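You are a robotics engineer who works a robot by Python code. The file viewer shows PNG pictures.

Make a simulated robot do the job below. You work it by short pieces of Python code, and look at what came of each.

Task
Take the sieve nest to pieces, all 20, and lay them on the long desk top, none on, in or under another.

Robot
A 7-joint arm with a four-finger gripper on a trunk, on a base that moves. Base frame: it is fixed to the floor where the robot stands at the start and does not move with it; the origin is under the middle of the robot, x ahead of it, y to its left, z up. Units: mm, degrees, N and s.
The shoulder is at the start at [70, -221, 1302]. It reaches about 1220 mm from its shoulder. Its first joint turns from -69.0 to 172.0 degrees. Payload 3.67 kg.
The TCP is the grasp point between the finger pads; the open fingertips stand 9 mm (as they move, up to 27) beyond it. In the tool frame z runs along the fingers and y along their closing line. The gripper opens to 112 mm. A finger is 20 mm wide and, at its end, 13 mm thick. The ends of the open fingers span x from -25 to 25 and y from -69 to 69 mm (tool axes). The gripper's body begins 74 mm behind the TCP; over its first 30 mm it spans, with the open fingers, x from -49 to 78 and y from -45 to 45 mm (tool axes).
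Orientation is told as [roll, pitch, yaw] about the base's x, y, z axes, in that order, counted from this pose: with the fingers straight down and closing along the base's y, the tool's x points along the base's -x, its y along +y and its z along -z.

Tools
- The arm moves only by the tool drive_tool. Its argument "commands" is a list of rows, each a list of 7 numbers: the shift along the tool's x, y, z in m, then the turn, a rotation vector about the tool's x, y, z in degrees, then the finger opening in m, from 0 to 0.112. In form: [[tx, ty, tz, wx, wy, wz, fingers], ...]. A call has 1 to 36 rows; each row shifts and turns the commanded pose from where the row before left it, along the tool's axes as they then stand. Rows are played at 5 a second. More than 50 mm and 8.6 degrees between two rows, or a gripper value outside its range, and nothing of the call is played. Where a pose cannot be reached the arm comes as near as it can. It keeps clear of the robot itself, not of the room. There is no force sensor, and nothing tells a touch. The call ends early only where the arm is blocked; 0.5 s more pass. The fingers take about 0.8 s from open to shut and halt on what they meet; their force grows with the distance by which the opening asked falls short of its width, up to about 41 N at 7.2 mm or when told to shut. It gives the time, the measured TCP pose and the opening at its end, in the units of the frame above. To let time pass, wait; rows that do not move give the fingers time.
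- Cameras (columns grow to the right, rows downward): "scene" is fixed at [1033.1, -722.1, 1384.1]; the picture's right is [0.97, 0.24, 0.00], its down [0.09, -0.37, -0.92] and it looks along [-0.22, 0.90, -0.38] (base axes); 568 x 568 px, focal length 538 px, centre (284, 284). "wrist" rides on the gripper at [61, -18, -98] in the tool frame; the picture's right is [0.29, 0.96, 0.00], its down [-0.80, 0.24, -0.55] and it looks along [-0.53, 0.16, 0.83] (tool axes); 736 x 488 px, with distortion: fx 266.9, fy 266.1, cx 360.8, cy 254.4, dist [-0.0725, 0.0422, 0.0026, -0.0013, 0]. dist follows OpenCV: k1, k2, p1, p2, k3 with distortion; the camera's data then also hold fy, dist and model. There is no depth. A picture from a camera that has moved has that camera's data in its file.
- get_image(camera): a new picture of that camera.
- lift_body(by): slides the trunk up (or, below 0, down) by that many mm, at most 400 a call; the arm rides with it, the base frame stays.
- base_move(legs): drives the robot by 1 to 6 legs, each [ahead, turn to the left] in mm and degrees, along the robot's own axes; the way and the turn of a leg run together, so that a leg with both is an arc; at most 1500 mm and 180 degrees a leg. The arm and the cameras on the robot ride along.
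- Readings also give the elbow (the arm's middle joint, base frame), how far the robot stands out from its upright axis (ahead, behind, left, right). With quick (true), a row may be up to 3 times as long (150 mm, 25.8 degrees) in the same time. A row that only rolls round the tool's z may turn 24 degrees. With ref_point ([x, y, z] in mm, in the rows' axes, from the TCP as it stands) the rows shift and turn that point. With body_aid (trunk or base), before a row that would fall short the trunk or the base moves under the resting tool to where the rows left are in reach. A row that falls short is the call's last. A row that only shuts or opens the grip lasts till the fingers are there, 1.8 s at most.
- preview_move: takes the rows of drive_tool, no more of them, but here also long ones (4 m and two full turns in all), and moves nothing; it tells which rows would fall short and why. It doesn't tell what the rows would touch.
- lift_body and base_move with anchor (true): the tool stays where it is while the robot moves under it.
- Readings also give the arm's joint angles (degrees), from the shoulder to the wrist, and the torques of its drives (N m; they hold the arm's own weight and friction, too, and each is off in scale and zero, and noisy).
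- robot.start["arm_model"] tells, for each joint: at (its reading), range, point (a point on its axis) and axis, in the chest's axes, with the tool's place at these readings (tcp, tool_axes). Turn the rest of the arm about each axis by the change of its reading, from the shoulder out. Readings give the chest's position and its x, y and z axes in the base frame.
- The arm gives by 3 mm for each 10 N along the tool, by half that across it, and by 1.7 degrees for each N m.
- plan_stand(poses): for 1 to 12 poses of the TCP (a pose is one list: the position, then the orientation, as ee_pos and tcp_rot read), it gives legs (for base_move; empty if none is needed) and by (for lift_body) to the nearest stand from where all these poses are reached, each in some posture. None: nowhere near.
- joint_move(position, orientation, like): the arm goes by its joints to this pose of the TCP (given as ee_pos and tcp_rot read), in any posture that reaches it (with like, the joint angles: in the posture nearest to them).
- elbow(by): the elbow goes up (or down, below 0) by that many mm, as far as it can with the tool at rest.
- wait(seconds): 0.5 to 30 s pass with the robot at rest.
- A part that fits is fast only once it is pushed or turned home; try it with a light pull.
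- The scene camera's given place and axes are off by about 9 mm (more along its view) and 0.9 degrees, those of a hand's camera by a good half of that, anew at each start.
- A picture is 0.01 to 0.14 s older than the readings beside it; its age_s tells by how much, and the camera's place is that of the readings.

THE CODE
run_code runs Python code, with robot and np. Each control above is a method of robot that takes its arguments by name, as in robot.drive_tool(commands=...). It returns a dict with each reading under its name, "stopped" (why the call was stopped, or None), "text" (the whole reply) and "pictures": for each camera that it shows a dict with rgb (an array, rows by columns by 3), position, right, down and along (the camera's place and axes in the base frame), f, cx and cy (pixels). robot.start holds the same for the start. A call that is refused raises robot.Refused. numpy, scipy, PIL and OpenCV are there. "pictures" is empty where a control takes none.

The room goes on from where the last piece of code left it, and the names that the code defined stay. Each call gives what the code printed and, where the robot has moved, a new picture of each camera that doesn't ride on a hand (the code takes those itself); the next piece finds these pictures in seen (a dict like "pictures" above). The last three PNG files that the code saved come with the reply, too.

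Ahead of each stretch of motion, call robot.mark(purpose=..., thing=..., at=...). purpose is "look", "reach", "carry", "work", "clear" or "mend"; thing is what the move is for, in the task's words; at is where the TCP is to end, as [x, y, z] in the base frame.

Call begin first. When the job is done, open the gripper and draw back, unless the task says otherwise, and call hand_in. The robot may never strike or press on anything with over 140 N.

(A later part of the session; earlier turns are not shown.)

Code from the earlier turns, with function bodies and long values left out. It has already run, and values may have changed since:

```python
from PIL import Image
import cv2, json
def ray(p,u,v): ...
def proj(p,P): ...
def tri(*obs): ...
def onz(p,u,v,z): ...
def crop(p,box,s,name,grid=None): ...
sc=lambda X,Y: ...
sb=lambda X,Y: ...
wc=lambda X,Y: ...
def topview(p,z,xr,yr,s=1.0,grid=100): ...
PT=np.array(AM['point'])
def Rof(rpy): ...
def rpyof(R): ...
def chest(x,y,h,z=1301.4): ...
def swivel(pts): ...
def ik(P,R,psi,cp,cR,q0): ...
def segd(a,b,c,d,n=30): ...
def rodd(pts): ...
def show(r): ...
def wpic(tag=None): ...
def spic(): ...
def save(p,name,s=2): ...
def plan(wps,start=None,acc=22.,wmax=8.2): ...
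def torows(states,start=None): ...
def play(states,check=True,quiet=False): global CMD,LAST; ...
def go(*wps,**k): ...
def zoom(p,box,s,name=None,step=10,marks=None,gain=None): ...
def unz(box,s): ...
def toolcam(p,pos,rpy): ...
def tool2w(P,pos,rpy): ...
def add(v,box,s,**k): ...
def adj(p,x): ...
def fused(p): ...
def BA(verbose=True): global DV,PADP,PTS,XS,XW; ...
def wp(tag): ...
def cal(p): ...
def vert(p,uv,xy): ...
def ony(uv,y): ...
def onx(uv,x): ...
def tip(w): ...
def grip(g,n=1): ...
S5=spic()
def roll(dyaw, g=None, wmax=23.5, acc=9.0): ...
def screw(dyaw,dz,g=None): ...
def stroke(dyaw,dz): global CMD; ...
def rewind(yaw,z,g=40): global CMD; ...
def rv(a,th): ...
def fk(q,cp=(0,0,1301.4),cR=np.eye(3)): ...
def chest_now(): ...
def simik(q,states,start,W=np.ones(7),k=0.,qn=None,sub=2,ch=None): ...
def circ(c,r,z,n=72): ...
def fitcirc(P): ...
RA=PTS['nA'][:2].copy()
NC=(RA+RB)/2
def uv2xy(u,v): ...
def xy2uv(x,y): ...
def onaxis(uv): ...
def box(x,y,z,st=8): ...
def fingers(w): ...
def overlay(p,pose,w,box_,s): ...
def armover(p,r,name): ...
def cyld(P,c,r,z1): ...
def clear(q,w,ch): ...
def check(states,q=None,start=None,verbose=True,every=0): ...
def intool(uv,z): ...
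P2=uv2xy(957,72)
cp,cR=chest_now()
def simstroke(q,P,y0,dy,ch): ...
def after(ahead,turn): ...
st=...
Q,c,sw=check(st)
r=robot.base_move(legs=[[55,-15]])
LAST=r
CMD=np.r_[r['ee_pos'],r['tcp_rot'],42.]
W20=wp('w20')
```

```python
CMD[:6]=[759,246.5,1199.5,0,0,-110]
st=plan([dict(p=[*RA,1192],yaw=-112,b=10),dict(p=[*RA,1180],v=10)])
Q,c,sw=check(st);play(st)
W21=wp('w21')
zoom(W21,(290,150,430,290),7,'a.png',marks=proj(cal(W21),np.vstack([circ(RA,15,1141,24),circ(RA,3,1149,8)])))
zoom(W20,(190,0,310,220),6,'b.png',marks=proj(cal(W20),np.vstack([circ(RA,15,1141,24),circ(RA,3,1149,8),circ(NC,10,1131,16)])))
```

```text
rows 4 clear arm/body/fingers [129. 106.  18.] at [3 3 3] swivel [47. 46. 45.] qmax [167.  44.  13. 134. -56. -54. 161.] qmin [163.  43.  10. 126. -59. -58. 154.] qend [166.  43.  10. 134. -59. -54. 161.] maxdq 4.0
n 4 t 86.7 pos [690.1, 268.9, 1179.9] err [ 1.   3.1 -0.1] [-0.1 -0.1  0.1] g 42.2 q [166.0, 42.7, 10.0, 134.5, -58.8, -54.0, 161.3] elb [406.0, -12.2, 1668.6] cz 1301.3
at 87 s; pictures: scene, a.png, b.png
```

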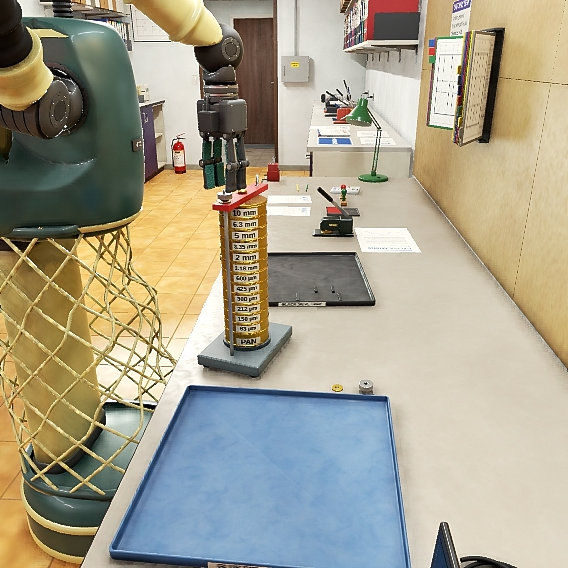

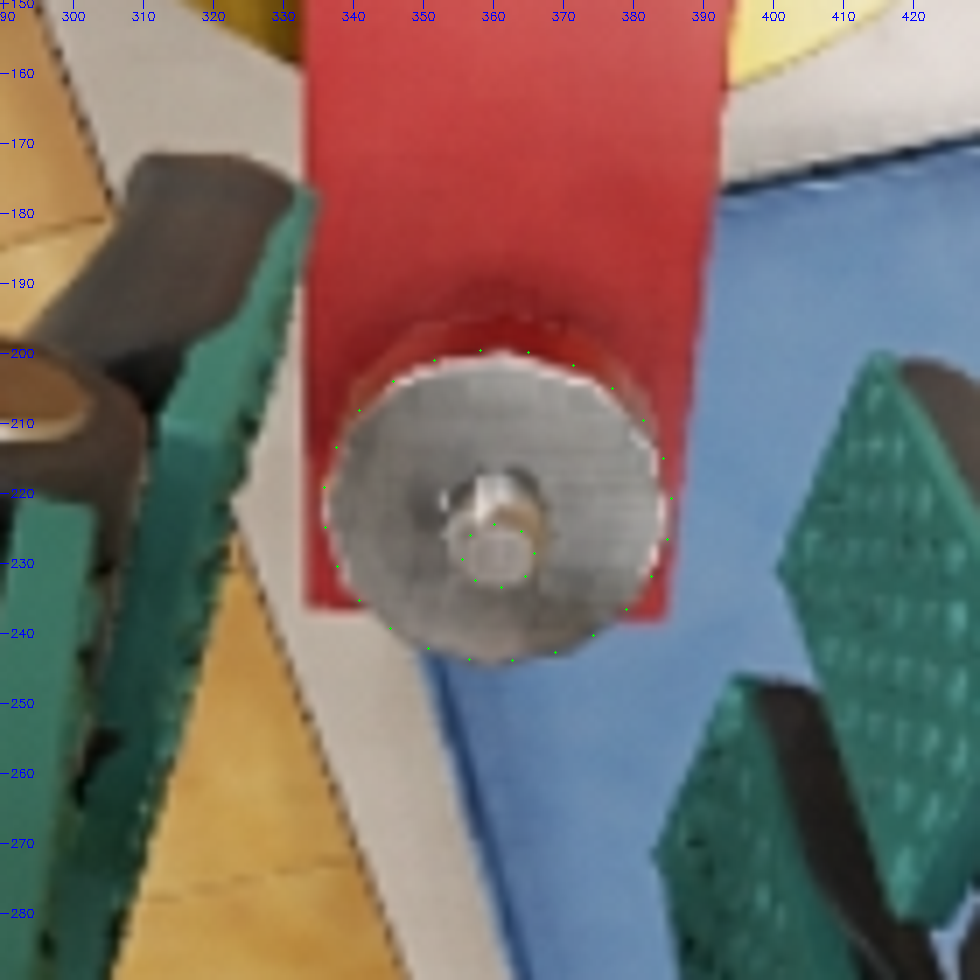

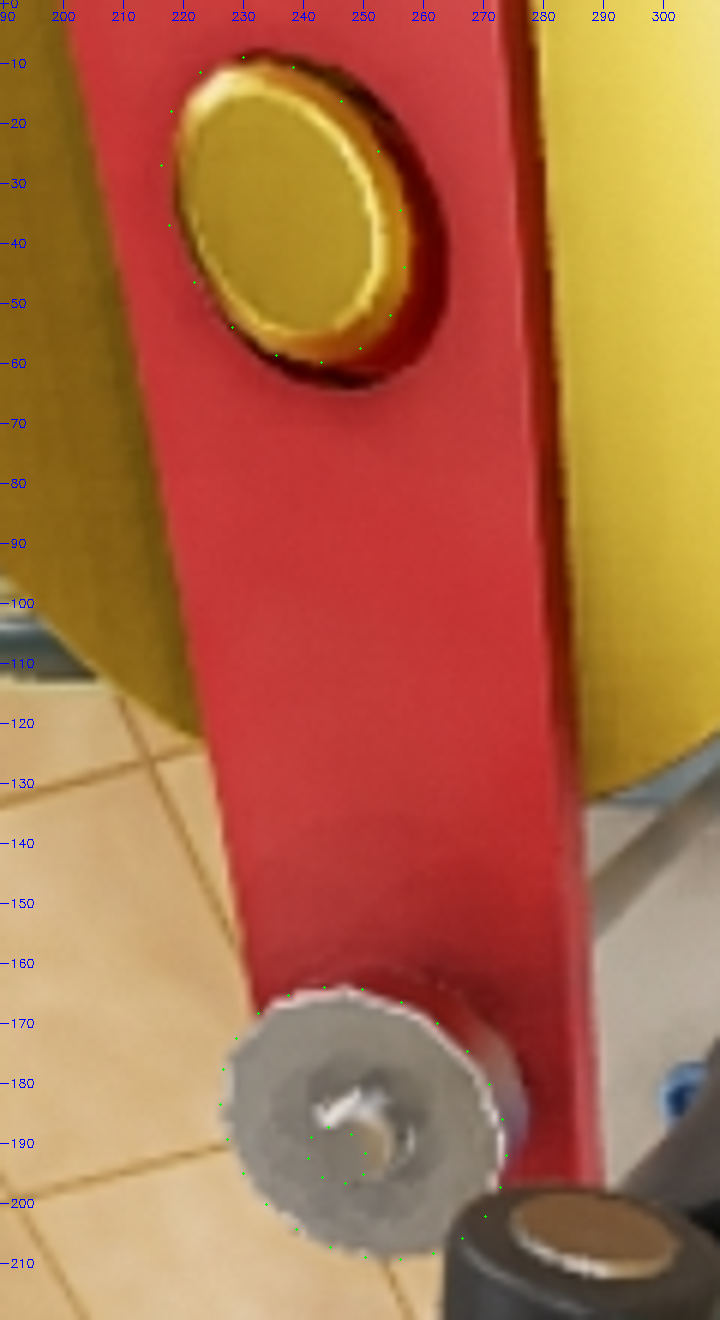

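```python
CMD[:3]+=[0.7,2.2,0]
go(dict(p=[RA[0]-0.2,RA[1]-0.2,1156.5],v=12))
W22=wp('w22');print('nut in tool',np.array(LAST['ee_pos'][:2])-RA)
robot.mark(purpose='work',thing='right nut of the sieve nest',at=[*RA.round(),1162])
s=CMD.copy();s[6]=15;st=[s]
stroke(326,2.0)
W23=wp('w23');S23=spic()
Image.fromarray(np.hstack([zoom(w,(325,175,405,275),8) for w in(W22,W23)])).save('a.png')
Image.fromarray(np.hstack([zoom(S5,(190,140,300,390),5),zoom(S23,(190,140,300,390),5)])).save('b.png')
```

```text
n 3 t 87.7 pos [689.1, 265.9, 1155.4] err [ 0.2  0.3 -1.1] [-0.1 -0.1  0.1] g 42.2 q [164.0, 42.5, 8.8, 135.2, -61.3, -51.4, 162.6] elb [419.6, -13.0, 1663.0] cz 1301.4
nut in tool [0.0359728 0.0706974]
n 17 t 91.7 pos [690.2, 267.7, 1157.5] err [ 1.3  2.1 -1. ] [ 0.1 -0.2 -0.2] g 25.9 q [145.5, 67.5, 38.8, 135.2, -75.6, -78.3, -151.7] elb [434.2, -134.8, 1465.4] cz 1300.5
[20.72, -22.03, 15.57, -0.89, 1.06, -1.8, 0.16]
at 92 s; pictures: scene, a.png, b.png
```

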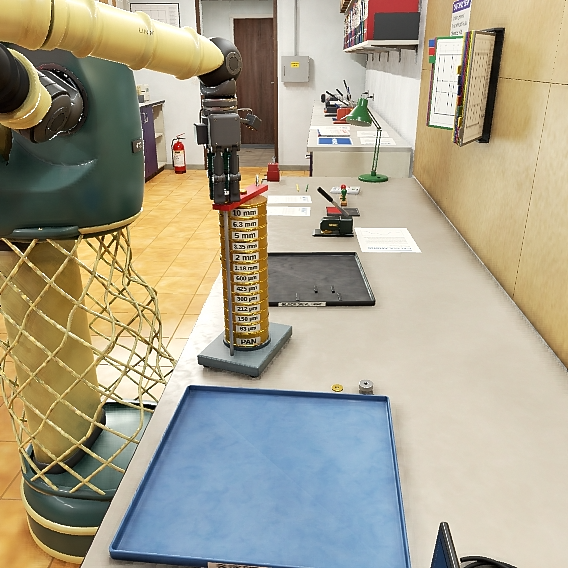

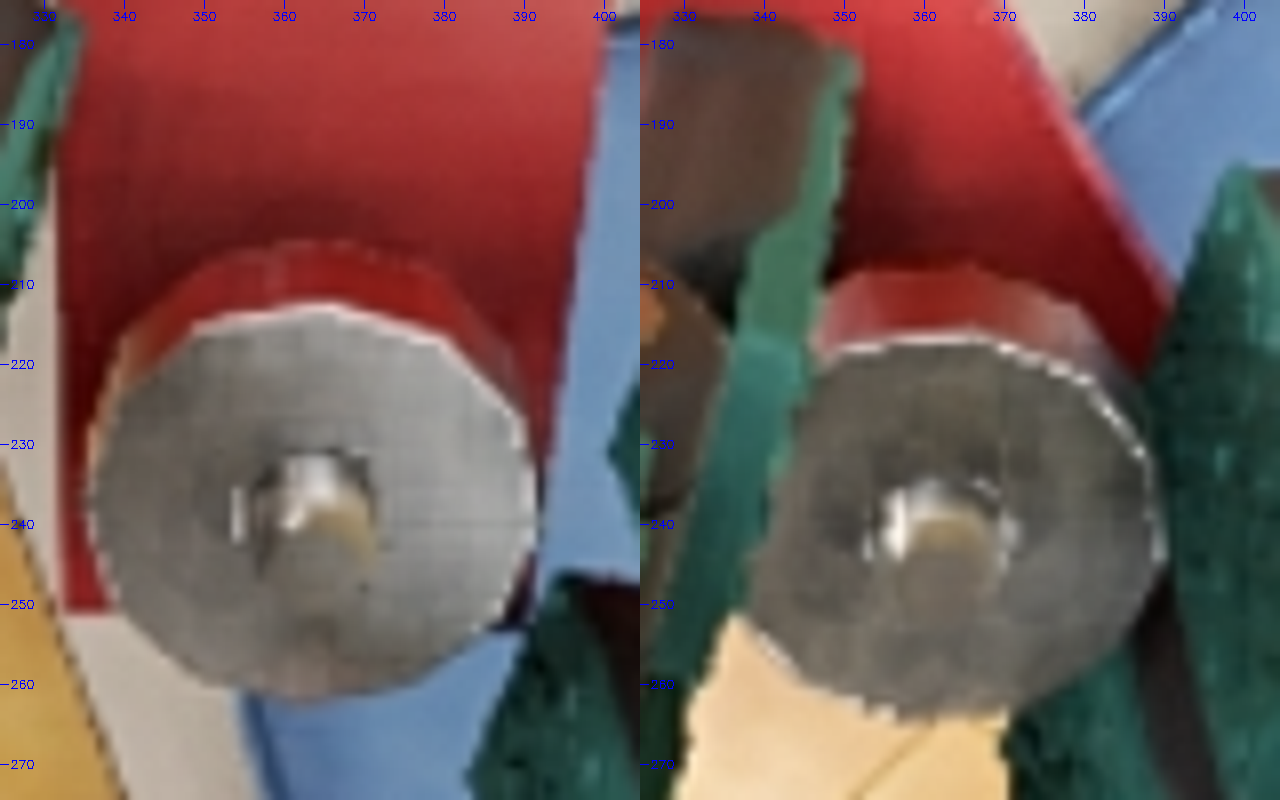

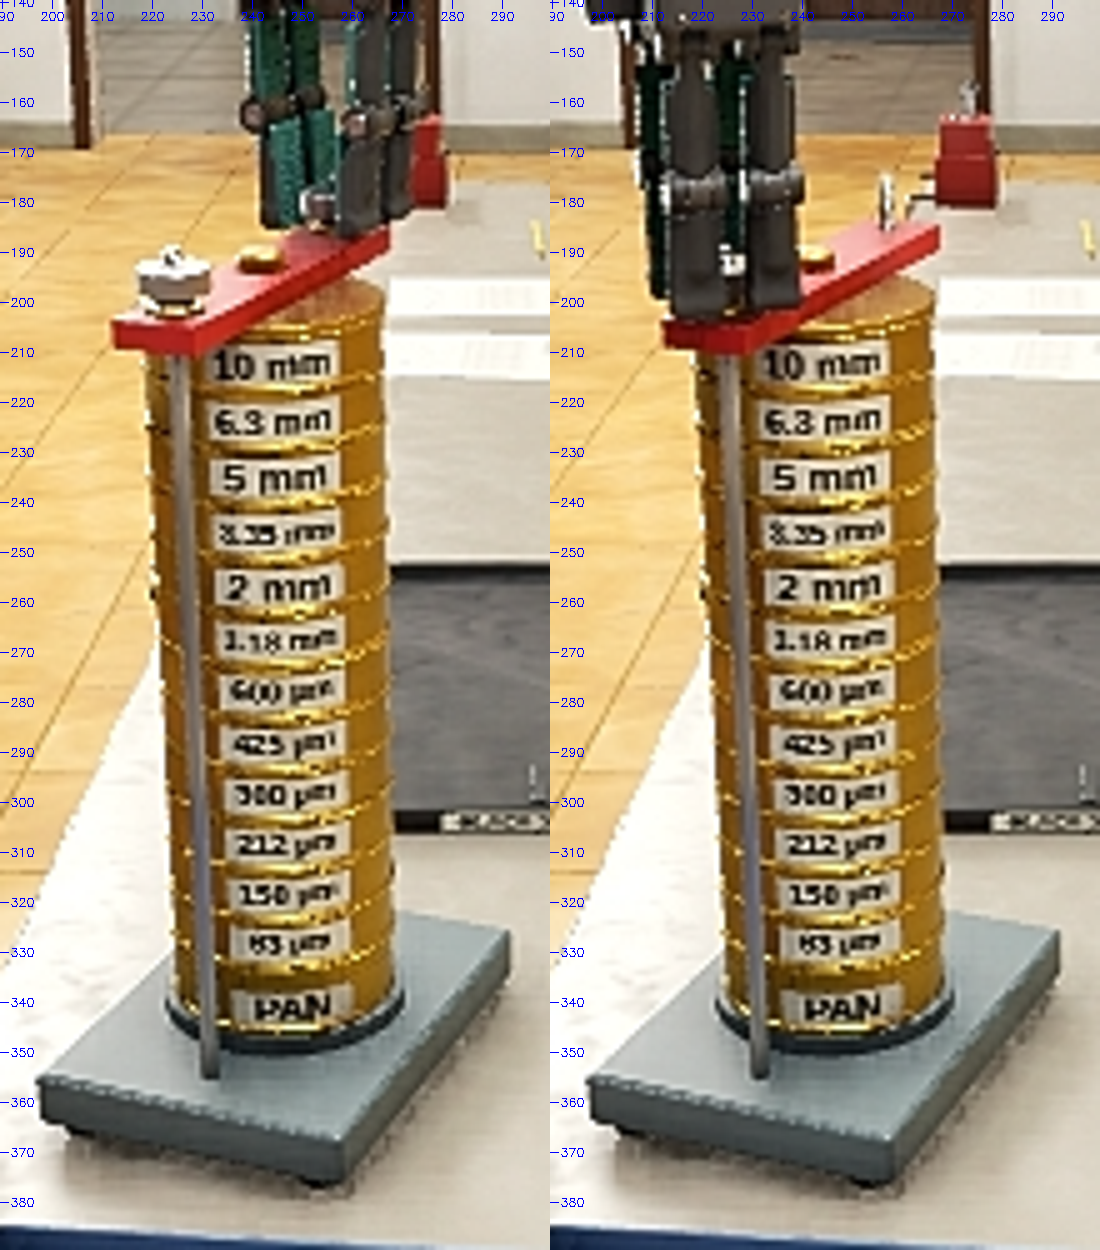

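```python
zg=1157.7;nst=1
for i in range(4):
    rewind(-104,zg)
    z1=LAST['ee_pos'][2]
    stroke(328,5.0);nst+=1
    e=LAST['ee_pos'][2]-CMD[2];zg+=1.15
    print('rise',round(LAST['ee_pos'][2]-z1,1))
    if e>-2.4: print('FREE? after',nst);break
W24=wp('w24');S24=spic()
zoom(W24,(300,165,430,295),7,'a.png')
zoom(S24,(195,150,285,230),10,'b.png',gain=0.8)
```

```text
n 18 t 96.0 pos [687.7, 265.8, 1157.2] err [-1.2  0.2 -0.5] [ 0.1 -0.3 -0. ] g 39.6 q [163.7, 45.0, 10.2, 135.4, -63.4, -53.3, 156.2] elb [416.4, -27.2, 1648.9] cz 1300.8
n 17 t 100.0 pos [689.9, 266.4, 1157.8] err [ 1.   0.8 -4.9] [ 0.2 -0.2 -0.3] g 25.7 q [143.9, 68.1, 40.3, 135.2, -76.1, -78.8, -161.4] elb [436.6, -133.5, 1464.2] cz 1304.2
[23.68, -23.42, 18.08, -2.61, 0.75, -1.68, 0.23]
rise 0.6
n 18 t 104.2 pos [688.3, 265.9, 1156.5] err [-0.6  0.3 -2.4] [ 0.  -0.2 -0.4] g 40.5 q [163.3, 45.9, 11.1, 135.4, -63.8, -54.5, 157.1] elb [419.9, -32.2, 1644.2] cz 1302.2
n 17 t 108.3 pos [689.7, 266.2, 1158.5] err [ 0.8  0.6 -5.4] [ 0.1 -0.1 -0.5] g 27.8 q [144.4, 67.9, 40.1, 135.2, -75.7, -79.0, -161.3] elb [434.9, -134.2, 1461.1] cz 1301.2
[26.58, -23.37, 19.37, -2.94, 0.64, -1.05, 0.13]
rise 2.0
n 18 t 112.3 pos [688.5, 265.1, 1157.0] err [-0.4 -0.5 -3. ] [-0.1  0.1 -0.4] g 40.5 q [162.9, 47.4, 12.2, 135.2, -64.5, -56.3, 157.6] elb [419.5, -42.4, 1631.4] cz 1301.3
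n 17 t 116.4 pos [689.5, 266.7, 1159.1] err [ 0.6  1.1 -5.9] [ 0.2 -0.4 -0.2] g 25.6 q [143.3, 68.5, 41.3, 135.3, -76.3, -79.4, -161.5] elb [435.4, -135.6, 1458.8] cz 1303.5
[25.11, -23.57, 18.88, -2.29, 0.71, -1.46, 0.33]
rise 2.1
n 18 t 120.5 pos [688.1, 265.0, 1157.8] err [-0.8 -0.6 -3.4] [-0.1  0.1 -0.2] g 40.5 q [162.6, 48.4, 13.1, 135.2, -65.2, -57.3, 158.2] elb [416.3, -45.1, 1625.8] cz 1301.8
n 17 t 124.6 pos [690.8, 266.8, 1162.4] err [ 1.9  1.2 -3.8] [ 0.1 -0.3 -0.2] g 25.7 q [143.7, 68.4, 41.3, 135.1, -75.7, -79.7, -161.7] elb [432.2, -138.5, 1461.2] cz 1302.7
[21.95, -22.58, 17.43, -1.72, 0.96, -0.84, 0.24]
rise 4.6
at 125 s; pictures: scene, a.png, b.png
```

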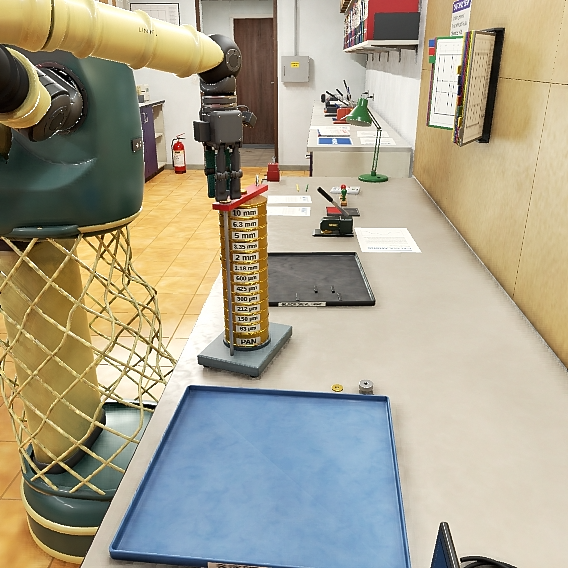

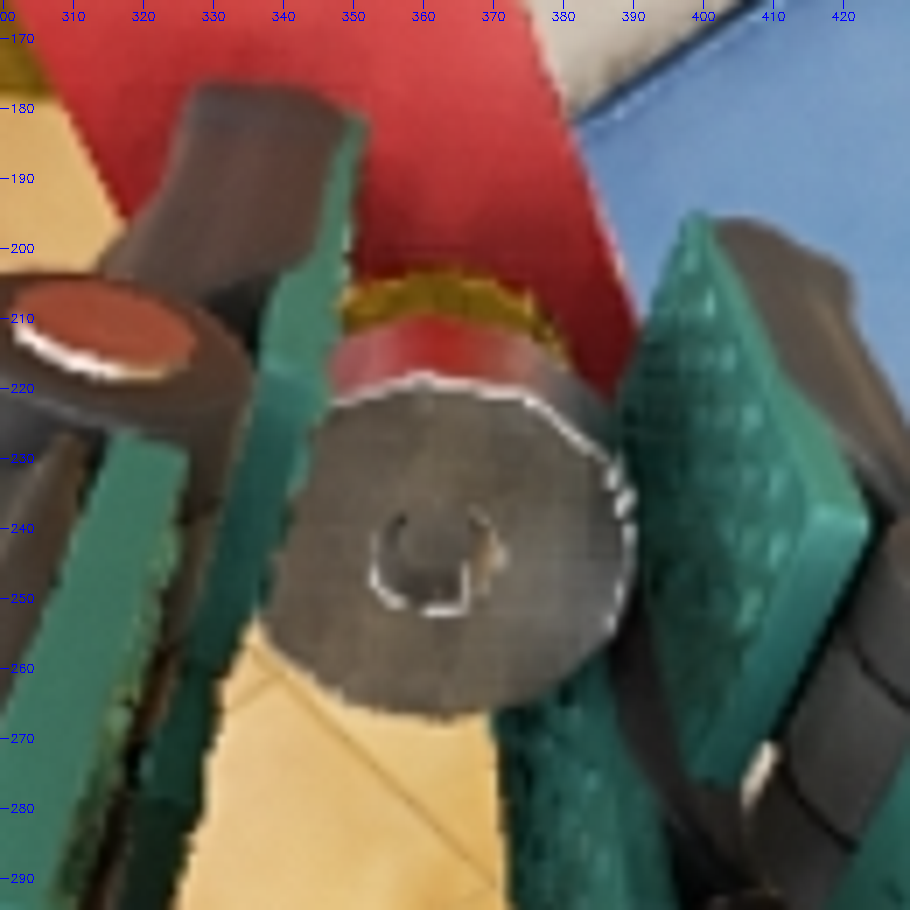

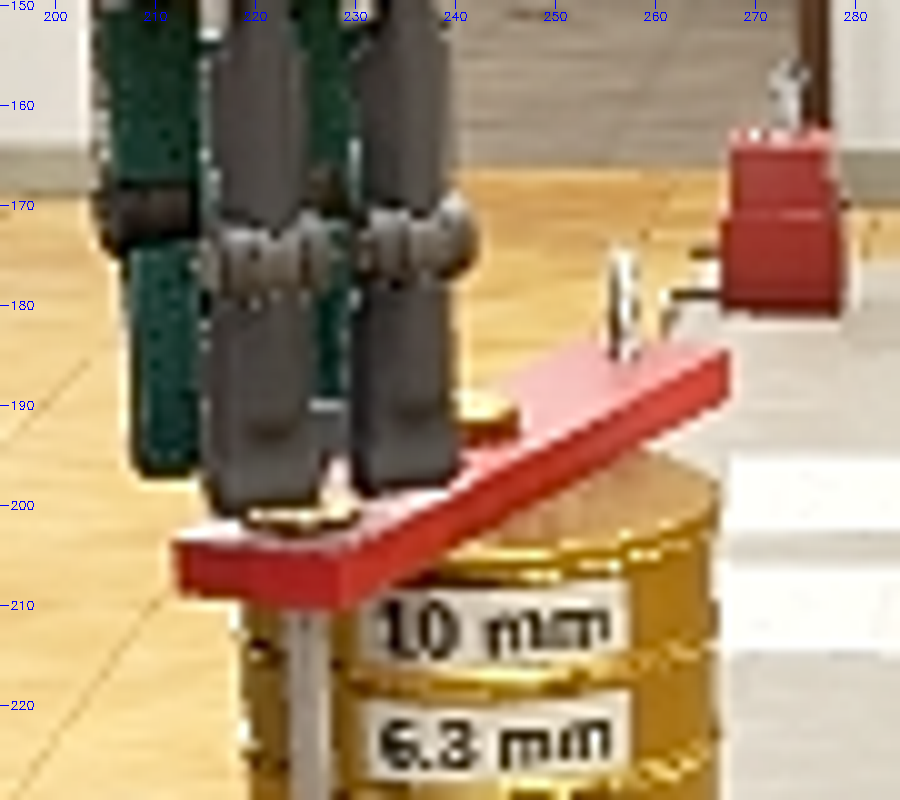

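```python
go(dict(z=CMD[2]+3.5,v=3));print(LAST['joint torques'])
W25=wp('w25')
Image.fromarray(np.hstack([zoom(w,(325,175,405,275),8) for w in(W24,W25)])).save('a.png')
print(onaxis((361.8,243.2)))
```

```text
n 2 t 125.2 pos [690.0, 266.1, 1165.9] err [ 1.1  0.5 -3.8] [ 0.2 -0.4 -0.2] g 25.7 q [144.0, 68.4, 41.4, 135.1, -75.4, -79.9, -161.7] elb [436.4, -135.6, 1459.9] cz 1302.7
[23.05, -21.42, 17.25, -1.53, 0.9, -0.84, 0.06]
[ 0.   0.1 11.4]
at 125 s; pictures: scene, a.png
```

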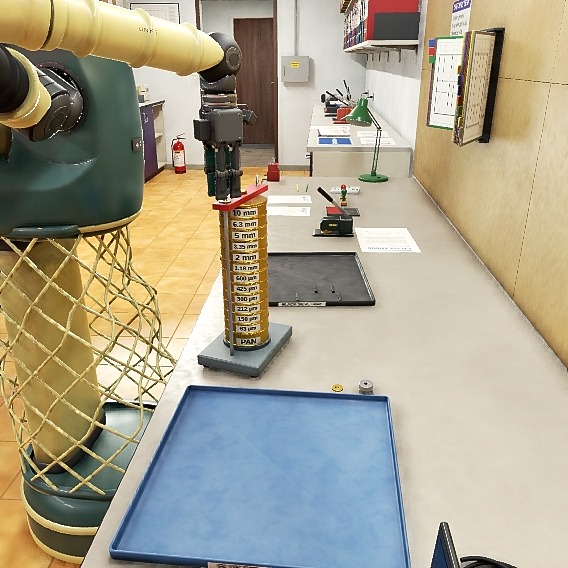

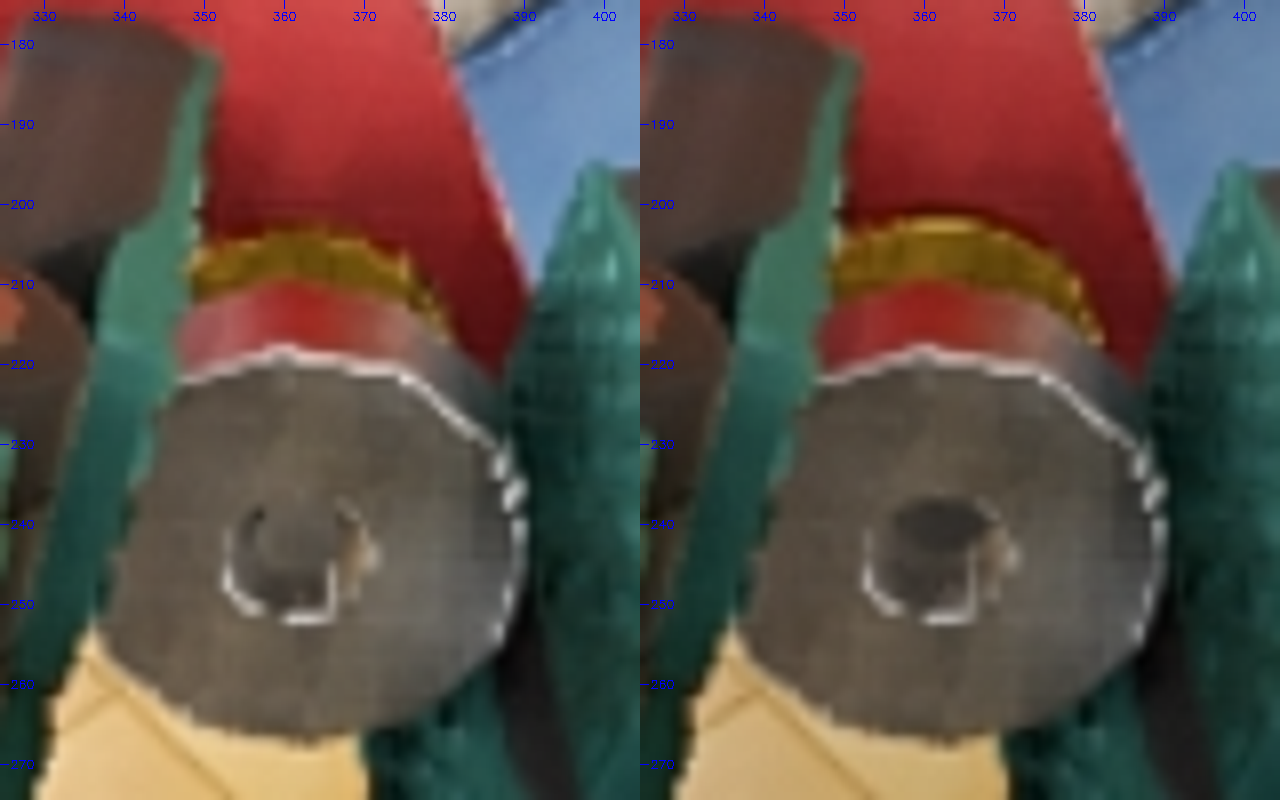

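```python
CMD[2]-=2.3
P3=uv2xy(899,75)
robot.mark(purpose='carry',thing='right nut of the sieve nest',at=[*P3.round(),775])
st=plan([dict(p=[*RA,1186],v=7),dict(p=[*RA,1198],v=15,b=10),dict(p=[850,235,1195],yaw=190,b=90),dict(p=[*P3,960],yaw=140,b=80),dict(p=[*P3,784],yaw=104),dict(z=774.5,v=4)])
Q,c,sw=check(st)
assert c[:,:2].min()>30 and Q[:,0].max()<166
play(st);print(LAST['joint torques'])
W26=wp('w26');zoom(W26,(280,150,450,310),6,'a.png')
```

```text
rows 22 clear arm/body/fingers [102.  94.   3.] at [15 11  0] swivel [76. 60. 45.] qmax [146.  68.  43. 135. -71. -40. -51.] qmin [ 104.   44.   30.  100.  -86.  -82. -162.] qend [104.  44.  30. 100. -86. -40. -51.] maxdq 9.0
n 22 t 129.8 pos [871.7, 231.3, 777.4] err [-0.6  1.3  2.9] [ 0.  -0.1 -0.1] g 25.7 q [103.6, 44.7, 31.2, 99.7, -86.6, -40.3, -50.9] elb [652.8, 3.2, 1362.9] cz 1304.7
[36.31, -7.03, 13.96, 0.12, 0.32, 0.8, 0.17]
at 130 s; pictures: scene, a.png
```

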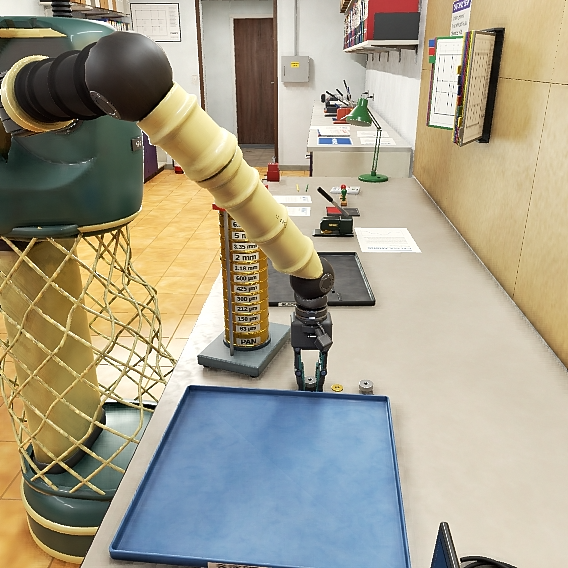

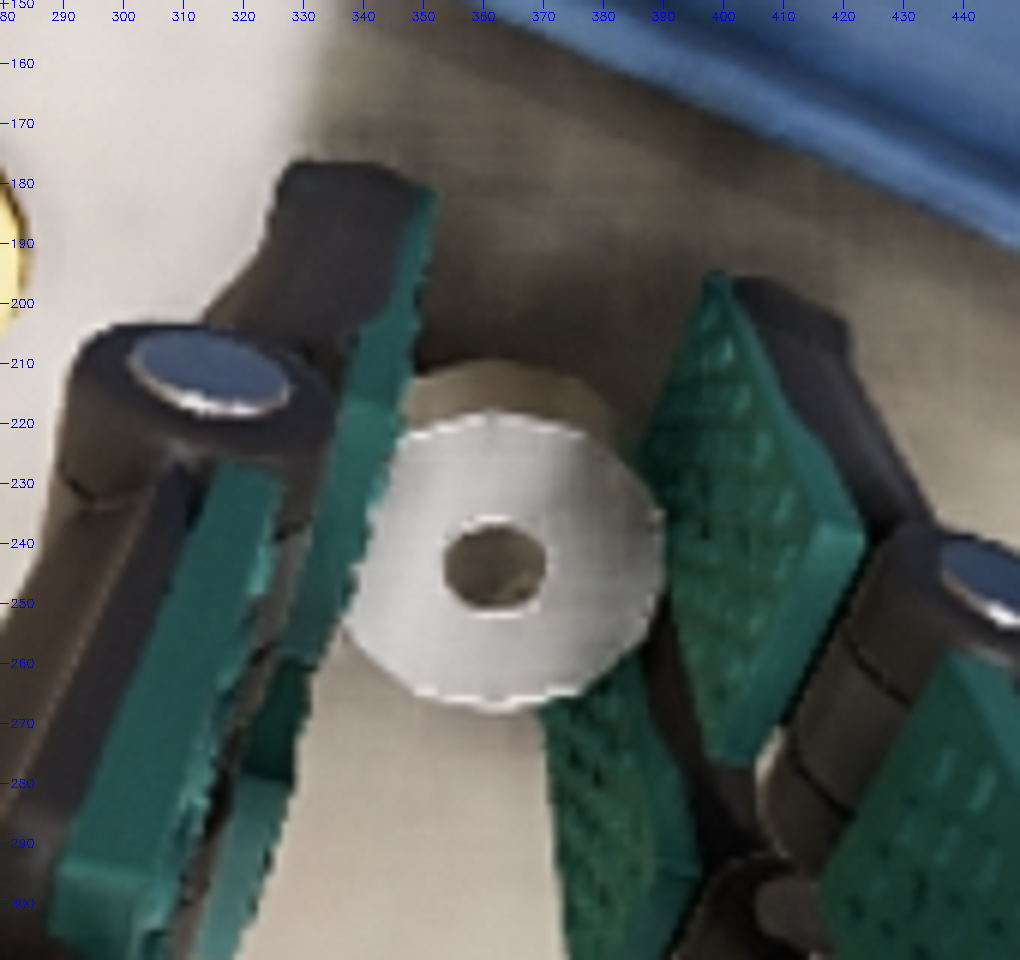

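```python
s=CMD.copy();s[2]-=1.5;play([s],check=False);print(LAST['joint torques'])
W27=wp('w27')
g0=cv2.cvtColor(W26['rgb'],cv2.COLOR_RGB2GRAY).astype('f4');g1=cv2.cvtColor(W27['rgb'],cv2.COLOR_RGB2GRAY).astype('f4')
print(cv2.phaseCorrelate(g0[130:260,220:300],g1[130:260,220:300],cv2.createHanningWindow((80,130),cv2.CV_32F)))
```

```text
n 1 t 130.2 pos [871.7, 231.3, 777.4] err [-0.6  1.3  4.4] [ 0.  -0.1 -0.1] g 25.7 q [103.6, 44.7, 31.2, 99.7, -86.6, -40.2, -51.0] elb [652.8, 3.2, 1362.9] cz 1304.6
[32.8, -6.21, 11.85, -0.15, 0.18, 0.45, 0.06]
((-0.040955026719238674, 0.4564885226433404), 1.0069351348170528)
at 130 s; pictures: scene
```

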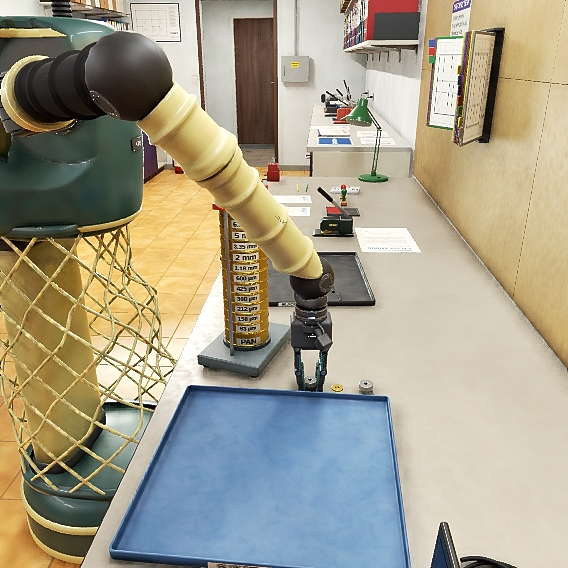

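```python
robot.mark(purpose='clear',thing='right nut of the sieve nest',at=[*P3.round(),830])
s=CMD.copy();s[6]=39;s[2]=776;play([s,s],check=False)
robot.mark(purpose='reach',thing='right washer of the sieve nest',at=[*RA.round(),1153])
st=plan([dict(p=[*P3,800],v=20),dict(p=[*P3,900],yaw=90,b=70),dict(p=[835,240,1200],yaw=20,b=100),dict(p=[*RA,1195],yaw=-8.3,g=33,b=12),dict(p=[*RA,1178],v=12)])
Q,c,sw=check(st)
assert c[:,:2].min()>30 and Q[:,0].max()<166
play(st)
W28=wp('w28')
zoom(W28,(290,150,430,290),6,'a.png',marks=proj(cal(W28),np.vstack([circ(RA,12,1127,24),circ(RA,3,1149,8)])))
def deskview(p,z=748,ur=(560,1330),vr=(-500,900),s=1.0,grid=100):
    us=np.arange(ur[1],ur[0],-1/s);vs=np.arange(vr[1],vr[0],-1/s);U,V_=np.meshgrid(us,vs,indexing='ij');X,Y=uv2xy(U,V_)
    P=np.stack([X.ravel(),Y.ravel(),np.full(X.size,z)],1);uv=proj(p,P);c=(P-p['position'])@p['along'];n=np.linalg.norm(P-p['position'],axis=1);uv[c/n<0.4]=-10
    im=np.ascontiguousarray(cv2.remap(p['rgb'],uv[:,0].reshape(X.shape).astype('f4'),uv[:,1].reshape(X.shape).astype('f4'),cv2.INTER_CUBIC))
    if grid:
        for x in range(int(np.ceil(ur[0]/grid))*grid,ur[1],grid):
            r_=int((ur[1]-x)*s);cv2.line(im,(0,r_),(im.shape[1],r_),(0,255,255),1);cv2.putText(im,str(x),(2,r_-2),0,.45,(255,0,0),1)
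        for y in range(int(np.ceil(vr[0]/grid))*grid,vr[1],grid):
            c_=int((vr[1]-y)*s);cv2.line(im,(c_,0),(c_,im.shape[0]),(0,255,255),1);cv2.putText(im,str(y),(c_+2,12),0,.45,(255,0,0),1)
    return im
Image.fromarray(deskview(cal(W20))).save('b.png');Image.fromarray(deskview(cal(W28))).save('c.png')
```

```text
n 2 t 130.8 pos [873.1, 229.8, 777.7] err [ 0.8 -0.2  1.7] [ 0.  -0.1 -0.1] g 39.3 q [103.7, 44.7, 31.1, 99.7, -86.5, -40.2, -51.0] elb [652.8, 3.2, 1362.9] cz 1303.3
rows 18 clear arm/body/fingers [96. 88. 13.] at [ 6  8 17] swivel [46. 57. 57.] qmax [163.  53.  31. 135. -64. -41.  64.] qmin [105.  45.  18. 101. -86. -68. -51.] qend [162.  53.  18. 135. -66. -64.  64.] maxdq 10.0
n 18 t 134.9 pos [686.6, 266.4, 1176.2] err [-2.5  0.6 -1.8] [-0.3 -0.1  0.1] g 33.9 q [161.6, 54.5, 19.1, 134.9, -66.9, -65.3, 64.5] elb [413.0, -78.3, 1584.7] cz 1301.5
at 135 s; pictures: scene, a.png, b.png, c.png
```

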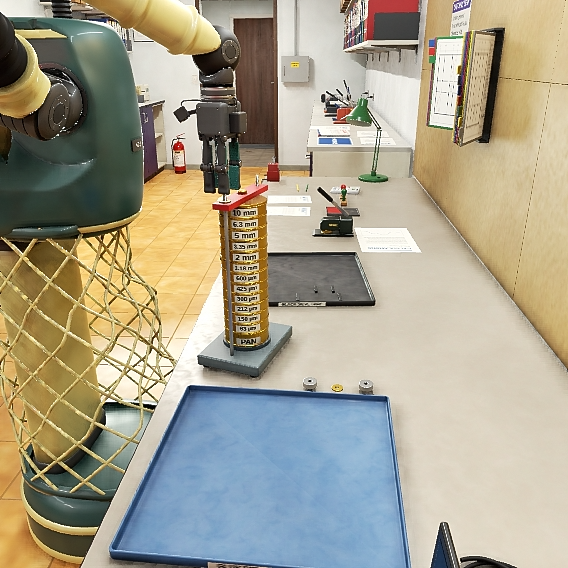

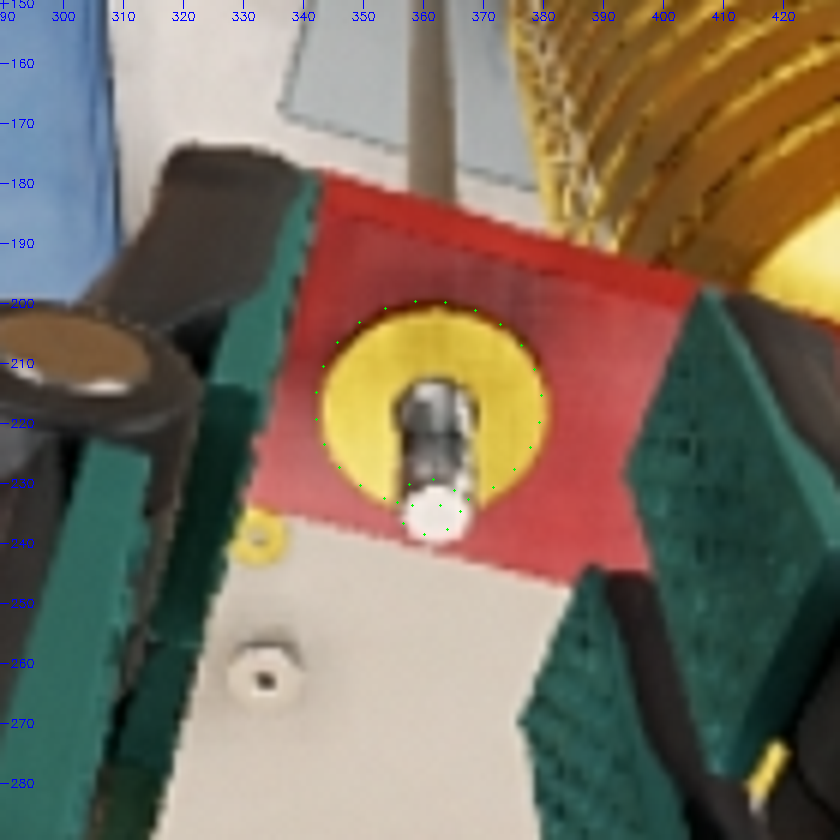

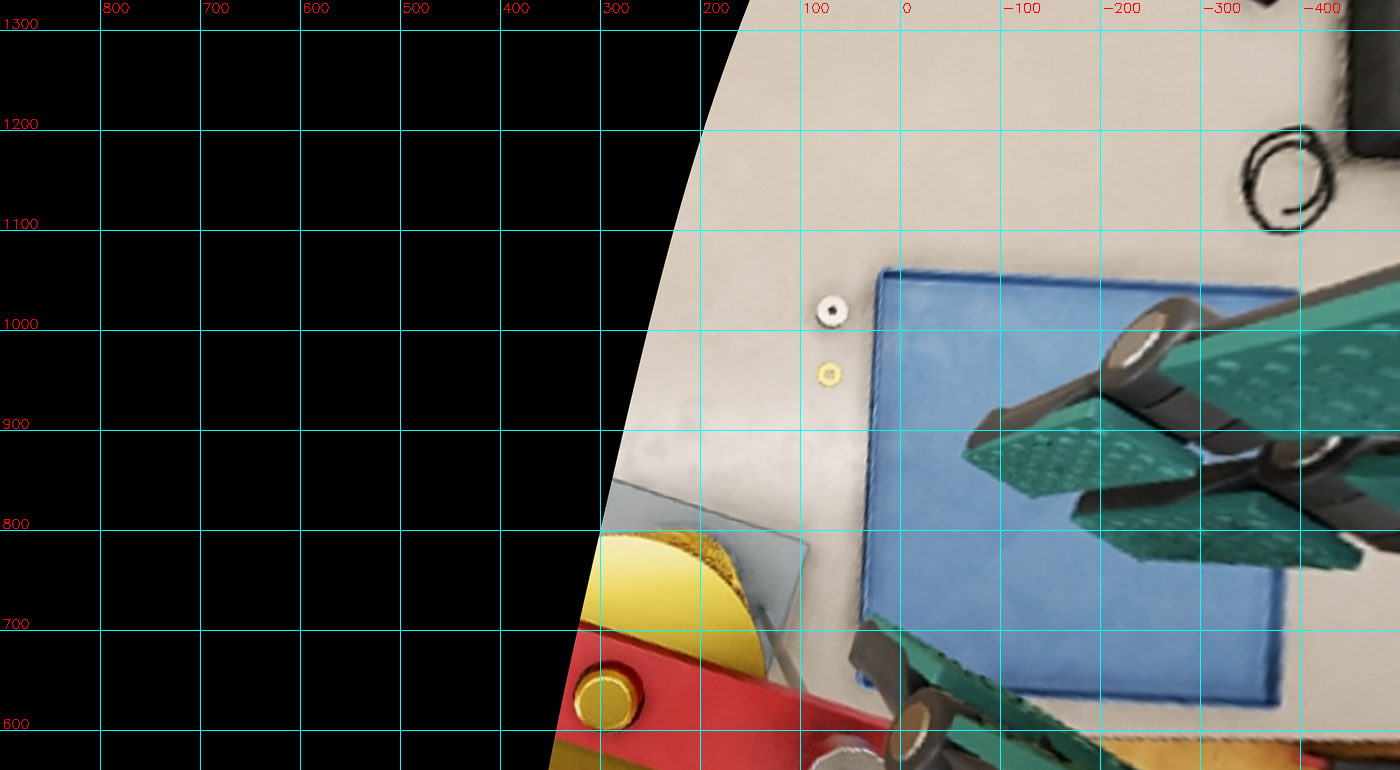

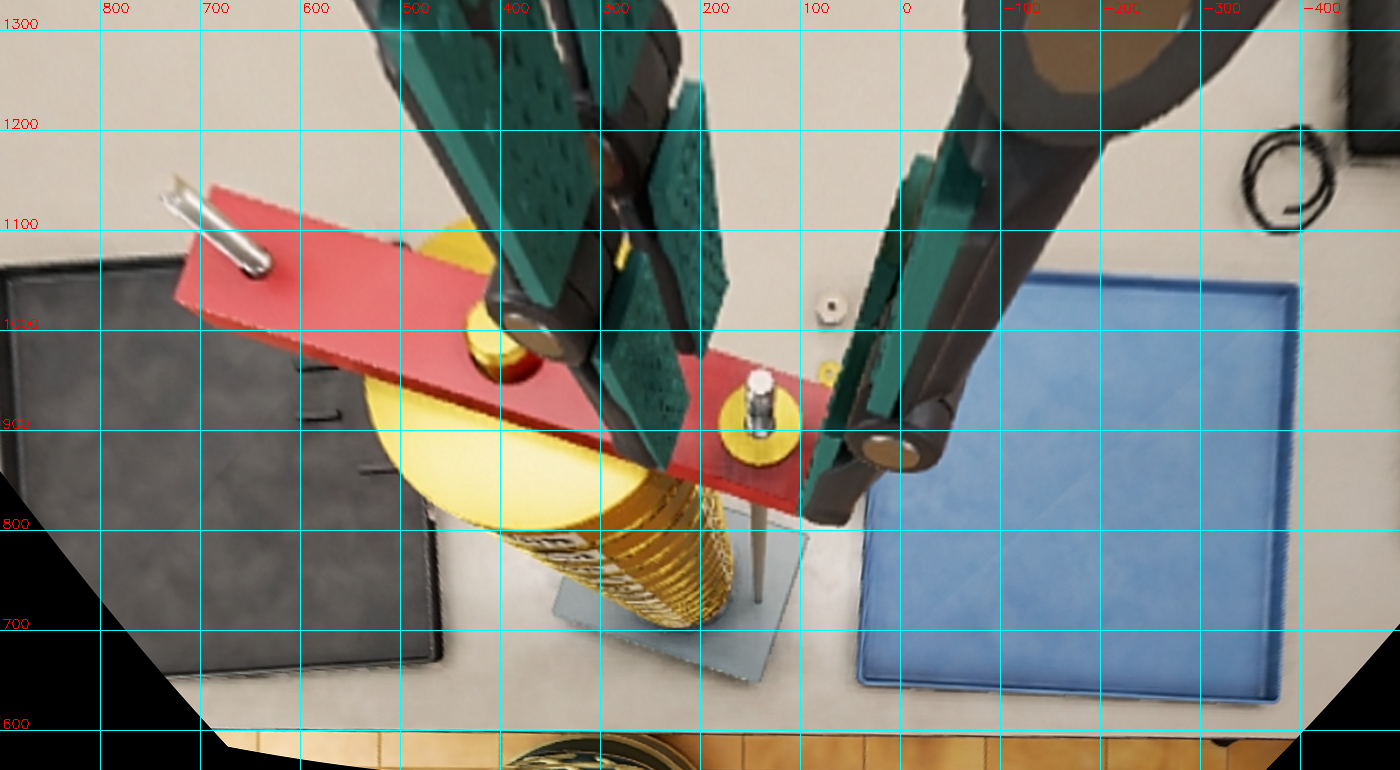

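```python
st=plan([dict(p=[RA[0]+1.2,RA[1]-0.2,1157],yaw=-63,g=33),dict(z=1152,v=3)])
Q,c,sw=check(st);play(st);print(LAST['joint torques'])
W29=wp('w29');S29=spic()
zoom(W29,(300,165,430,295),7,'a.png',marks=proj(cal(W29),np.vstack([circ(RA,12,1127,24),circ(RA,3,1149,8)])))
Image.fromarray(np.vstack([zoom(x,(200,170,280,215),12,gain=0.8) for x in(S5,S29)])).save('b.png')
print(intool((361,231),26))
```

```text
rows 11 clear arm/body/fingers [101.  78.  12.] at [10 10  9] swivel [58. 52. 48.] qmax [163.  54.  19. 135. -64. -55. 116.] qmin [162.  46.  12. 135. -66. -65.  66.] qend [162.  46.  12. 135. -64. -55. 116.] maxdq 7.0
n 11 t 137.3 pos [687.9, 264.7, 1155.0] err [-2.4 -0.9  3. ] [ 0.  -0.2 -0.1] g 33.9 q [162.7, 46.1, 11.3, 135.2, -64.4, -54.5, 116.1] elb [421.3, -32.2, 1641.9] cz 1302.3
[17.81, -20.75, 12.07, -4.01, 0.33, 0.4, 0.18]
[-7.93642914e-01  1.22111205e-03  2.60000000e+01]
at 137 s; pictures: scene, a.png, b.png
```

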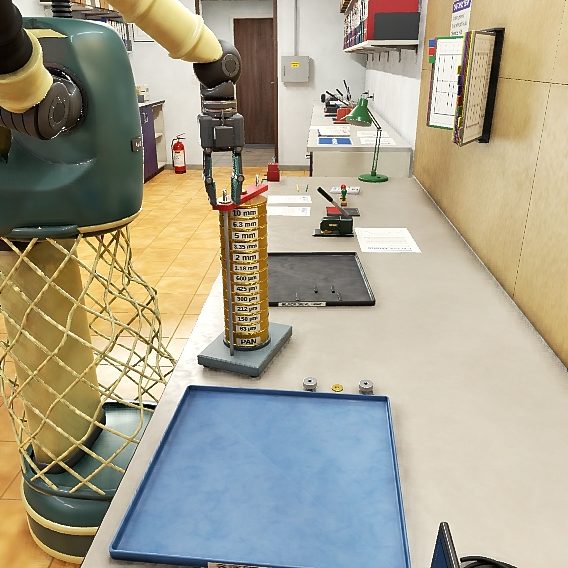

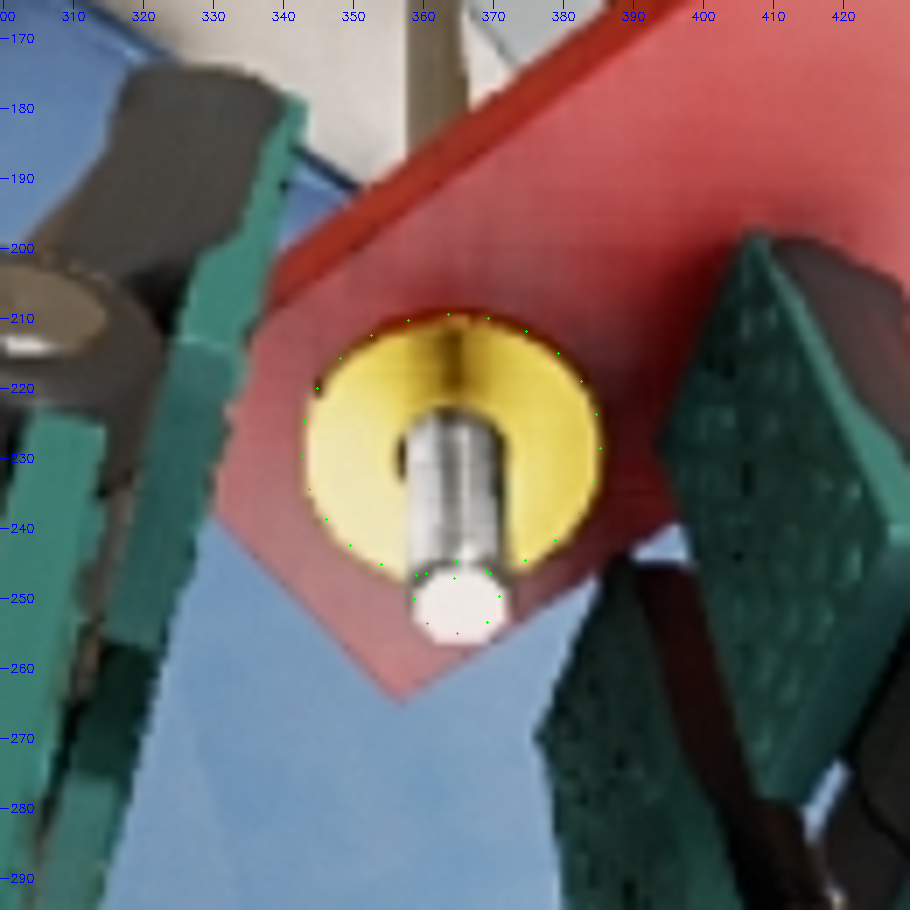

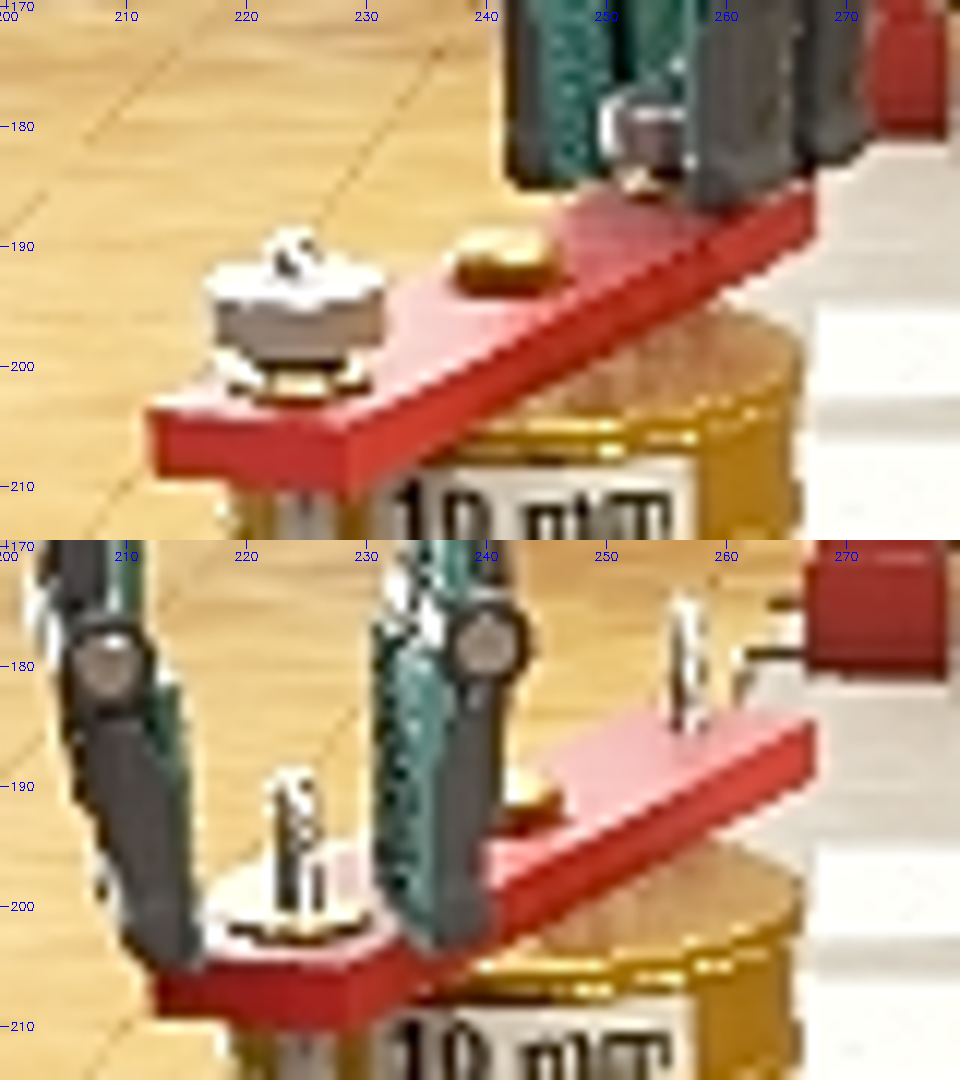

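```python
s=CMD.copy();s[2]=1153.4;s2=s.copy();s2[6]=12
play([s,s2],check=False);print(LAST['joint torques'])
W30=wp('w30')
assert 17<LAST['grip_width']<24
P4=uv2xy(843,77)
robot.mark(purpose='carry',thing='right washer of the sieve nest',at=[*P4.round(),776])
go(dict(z=1186,v=6))
W31=wp('w31')
Image.fromarray(np.hstack([zoom(w,(320,175,405,275),8) for w in(W30,W31)])).save('a.png')
st=plan([dict(p=[*RA,1195],b=8),dict(p=[830,225,1190],yaw=-45,b=60),dict(p=[*P4,960],yaw=-10,b=80),dict(p=[*P4,785],yaw=10),dict(z=775.3,v=4)])
Q,c,sw=check(st)
st=plan([dict(p=[*RA,1195],b=8),dict(p=[850,215,1190],yaw=-70,b=70),dict(p=[*P4,960],yaw=-76,b=80),dict(p=[*P4,785],yaw=-80),dict(z=775.3,v=4)])
Q,c,sw=check(st)
```

```text
n 2 t 138.2 pos [690.1, 267.6, 1152.8] err [-0.2  2.  -0.6] [ 0.4 -0.4 -0.3] g 20.5 q [162.9, 46.3, 11.1, 135.2, -64.4, -54.2, 116.2] elb [420.9, -34.4, 1637.5] cz 1302.1
[18.8, -20.78, 12.31, -4.2, 0.04, -0.34, 0.14]
n 6 t 139.9 pos [689.7, 265.9, 1185.1] err [-0.6  0.3 -0.9] [ 0.   0.  -0.2] g 20.5 q [165.9, 47.0, 12.3, 134.5, -61.2, -58.1, 114.2] elb [402.2, -38.5, 1644.2] cz 1302.9
rows 16 clear arm/body/fingers [68. 45. 20.] at [10  6  1] swivel [50. 47. 39.] qmax [166.  49.  21. 133. -60. -34. 112.] qmin [109.  43.  13. 107. -91. -62.  50.] qend [109.  43.  21. 107. -91. -34.  50.] maxdq 10.0
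rows 16 clear arm/body/fingers [68. 22. 20.] at [10  9  0] swivel [50. 36. 25.] qmax [166.  47.  16. 133. -57. -22. 139.] qmin [113.  33.  10. 107. -82. -60. 108.] qend [113.  33.  10. 107. -82. -22. 139.] maxdq 6.0
at 140 s; pictures: scene, a.png
```

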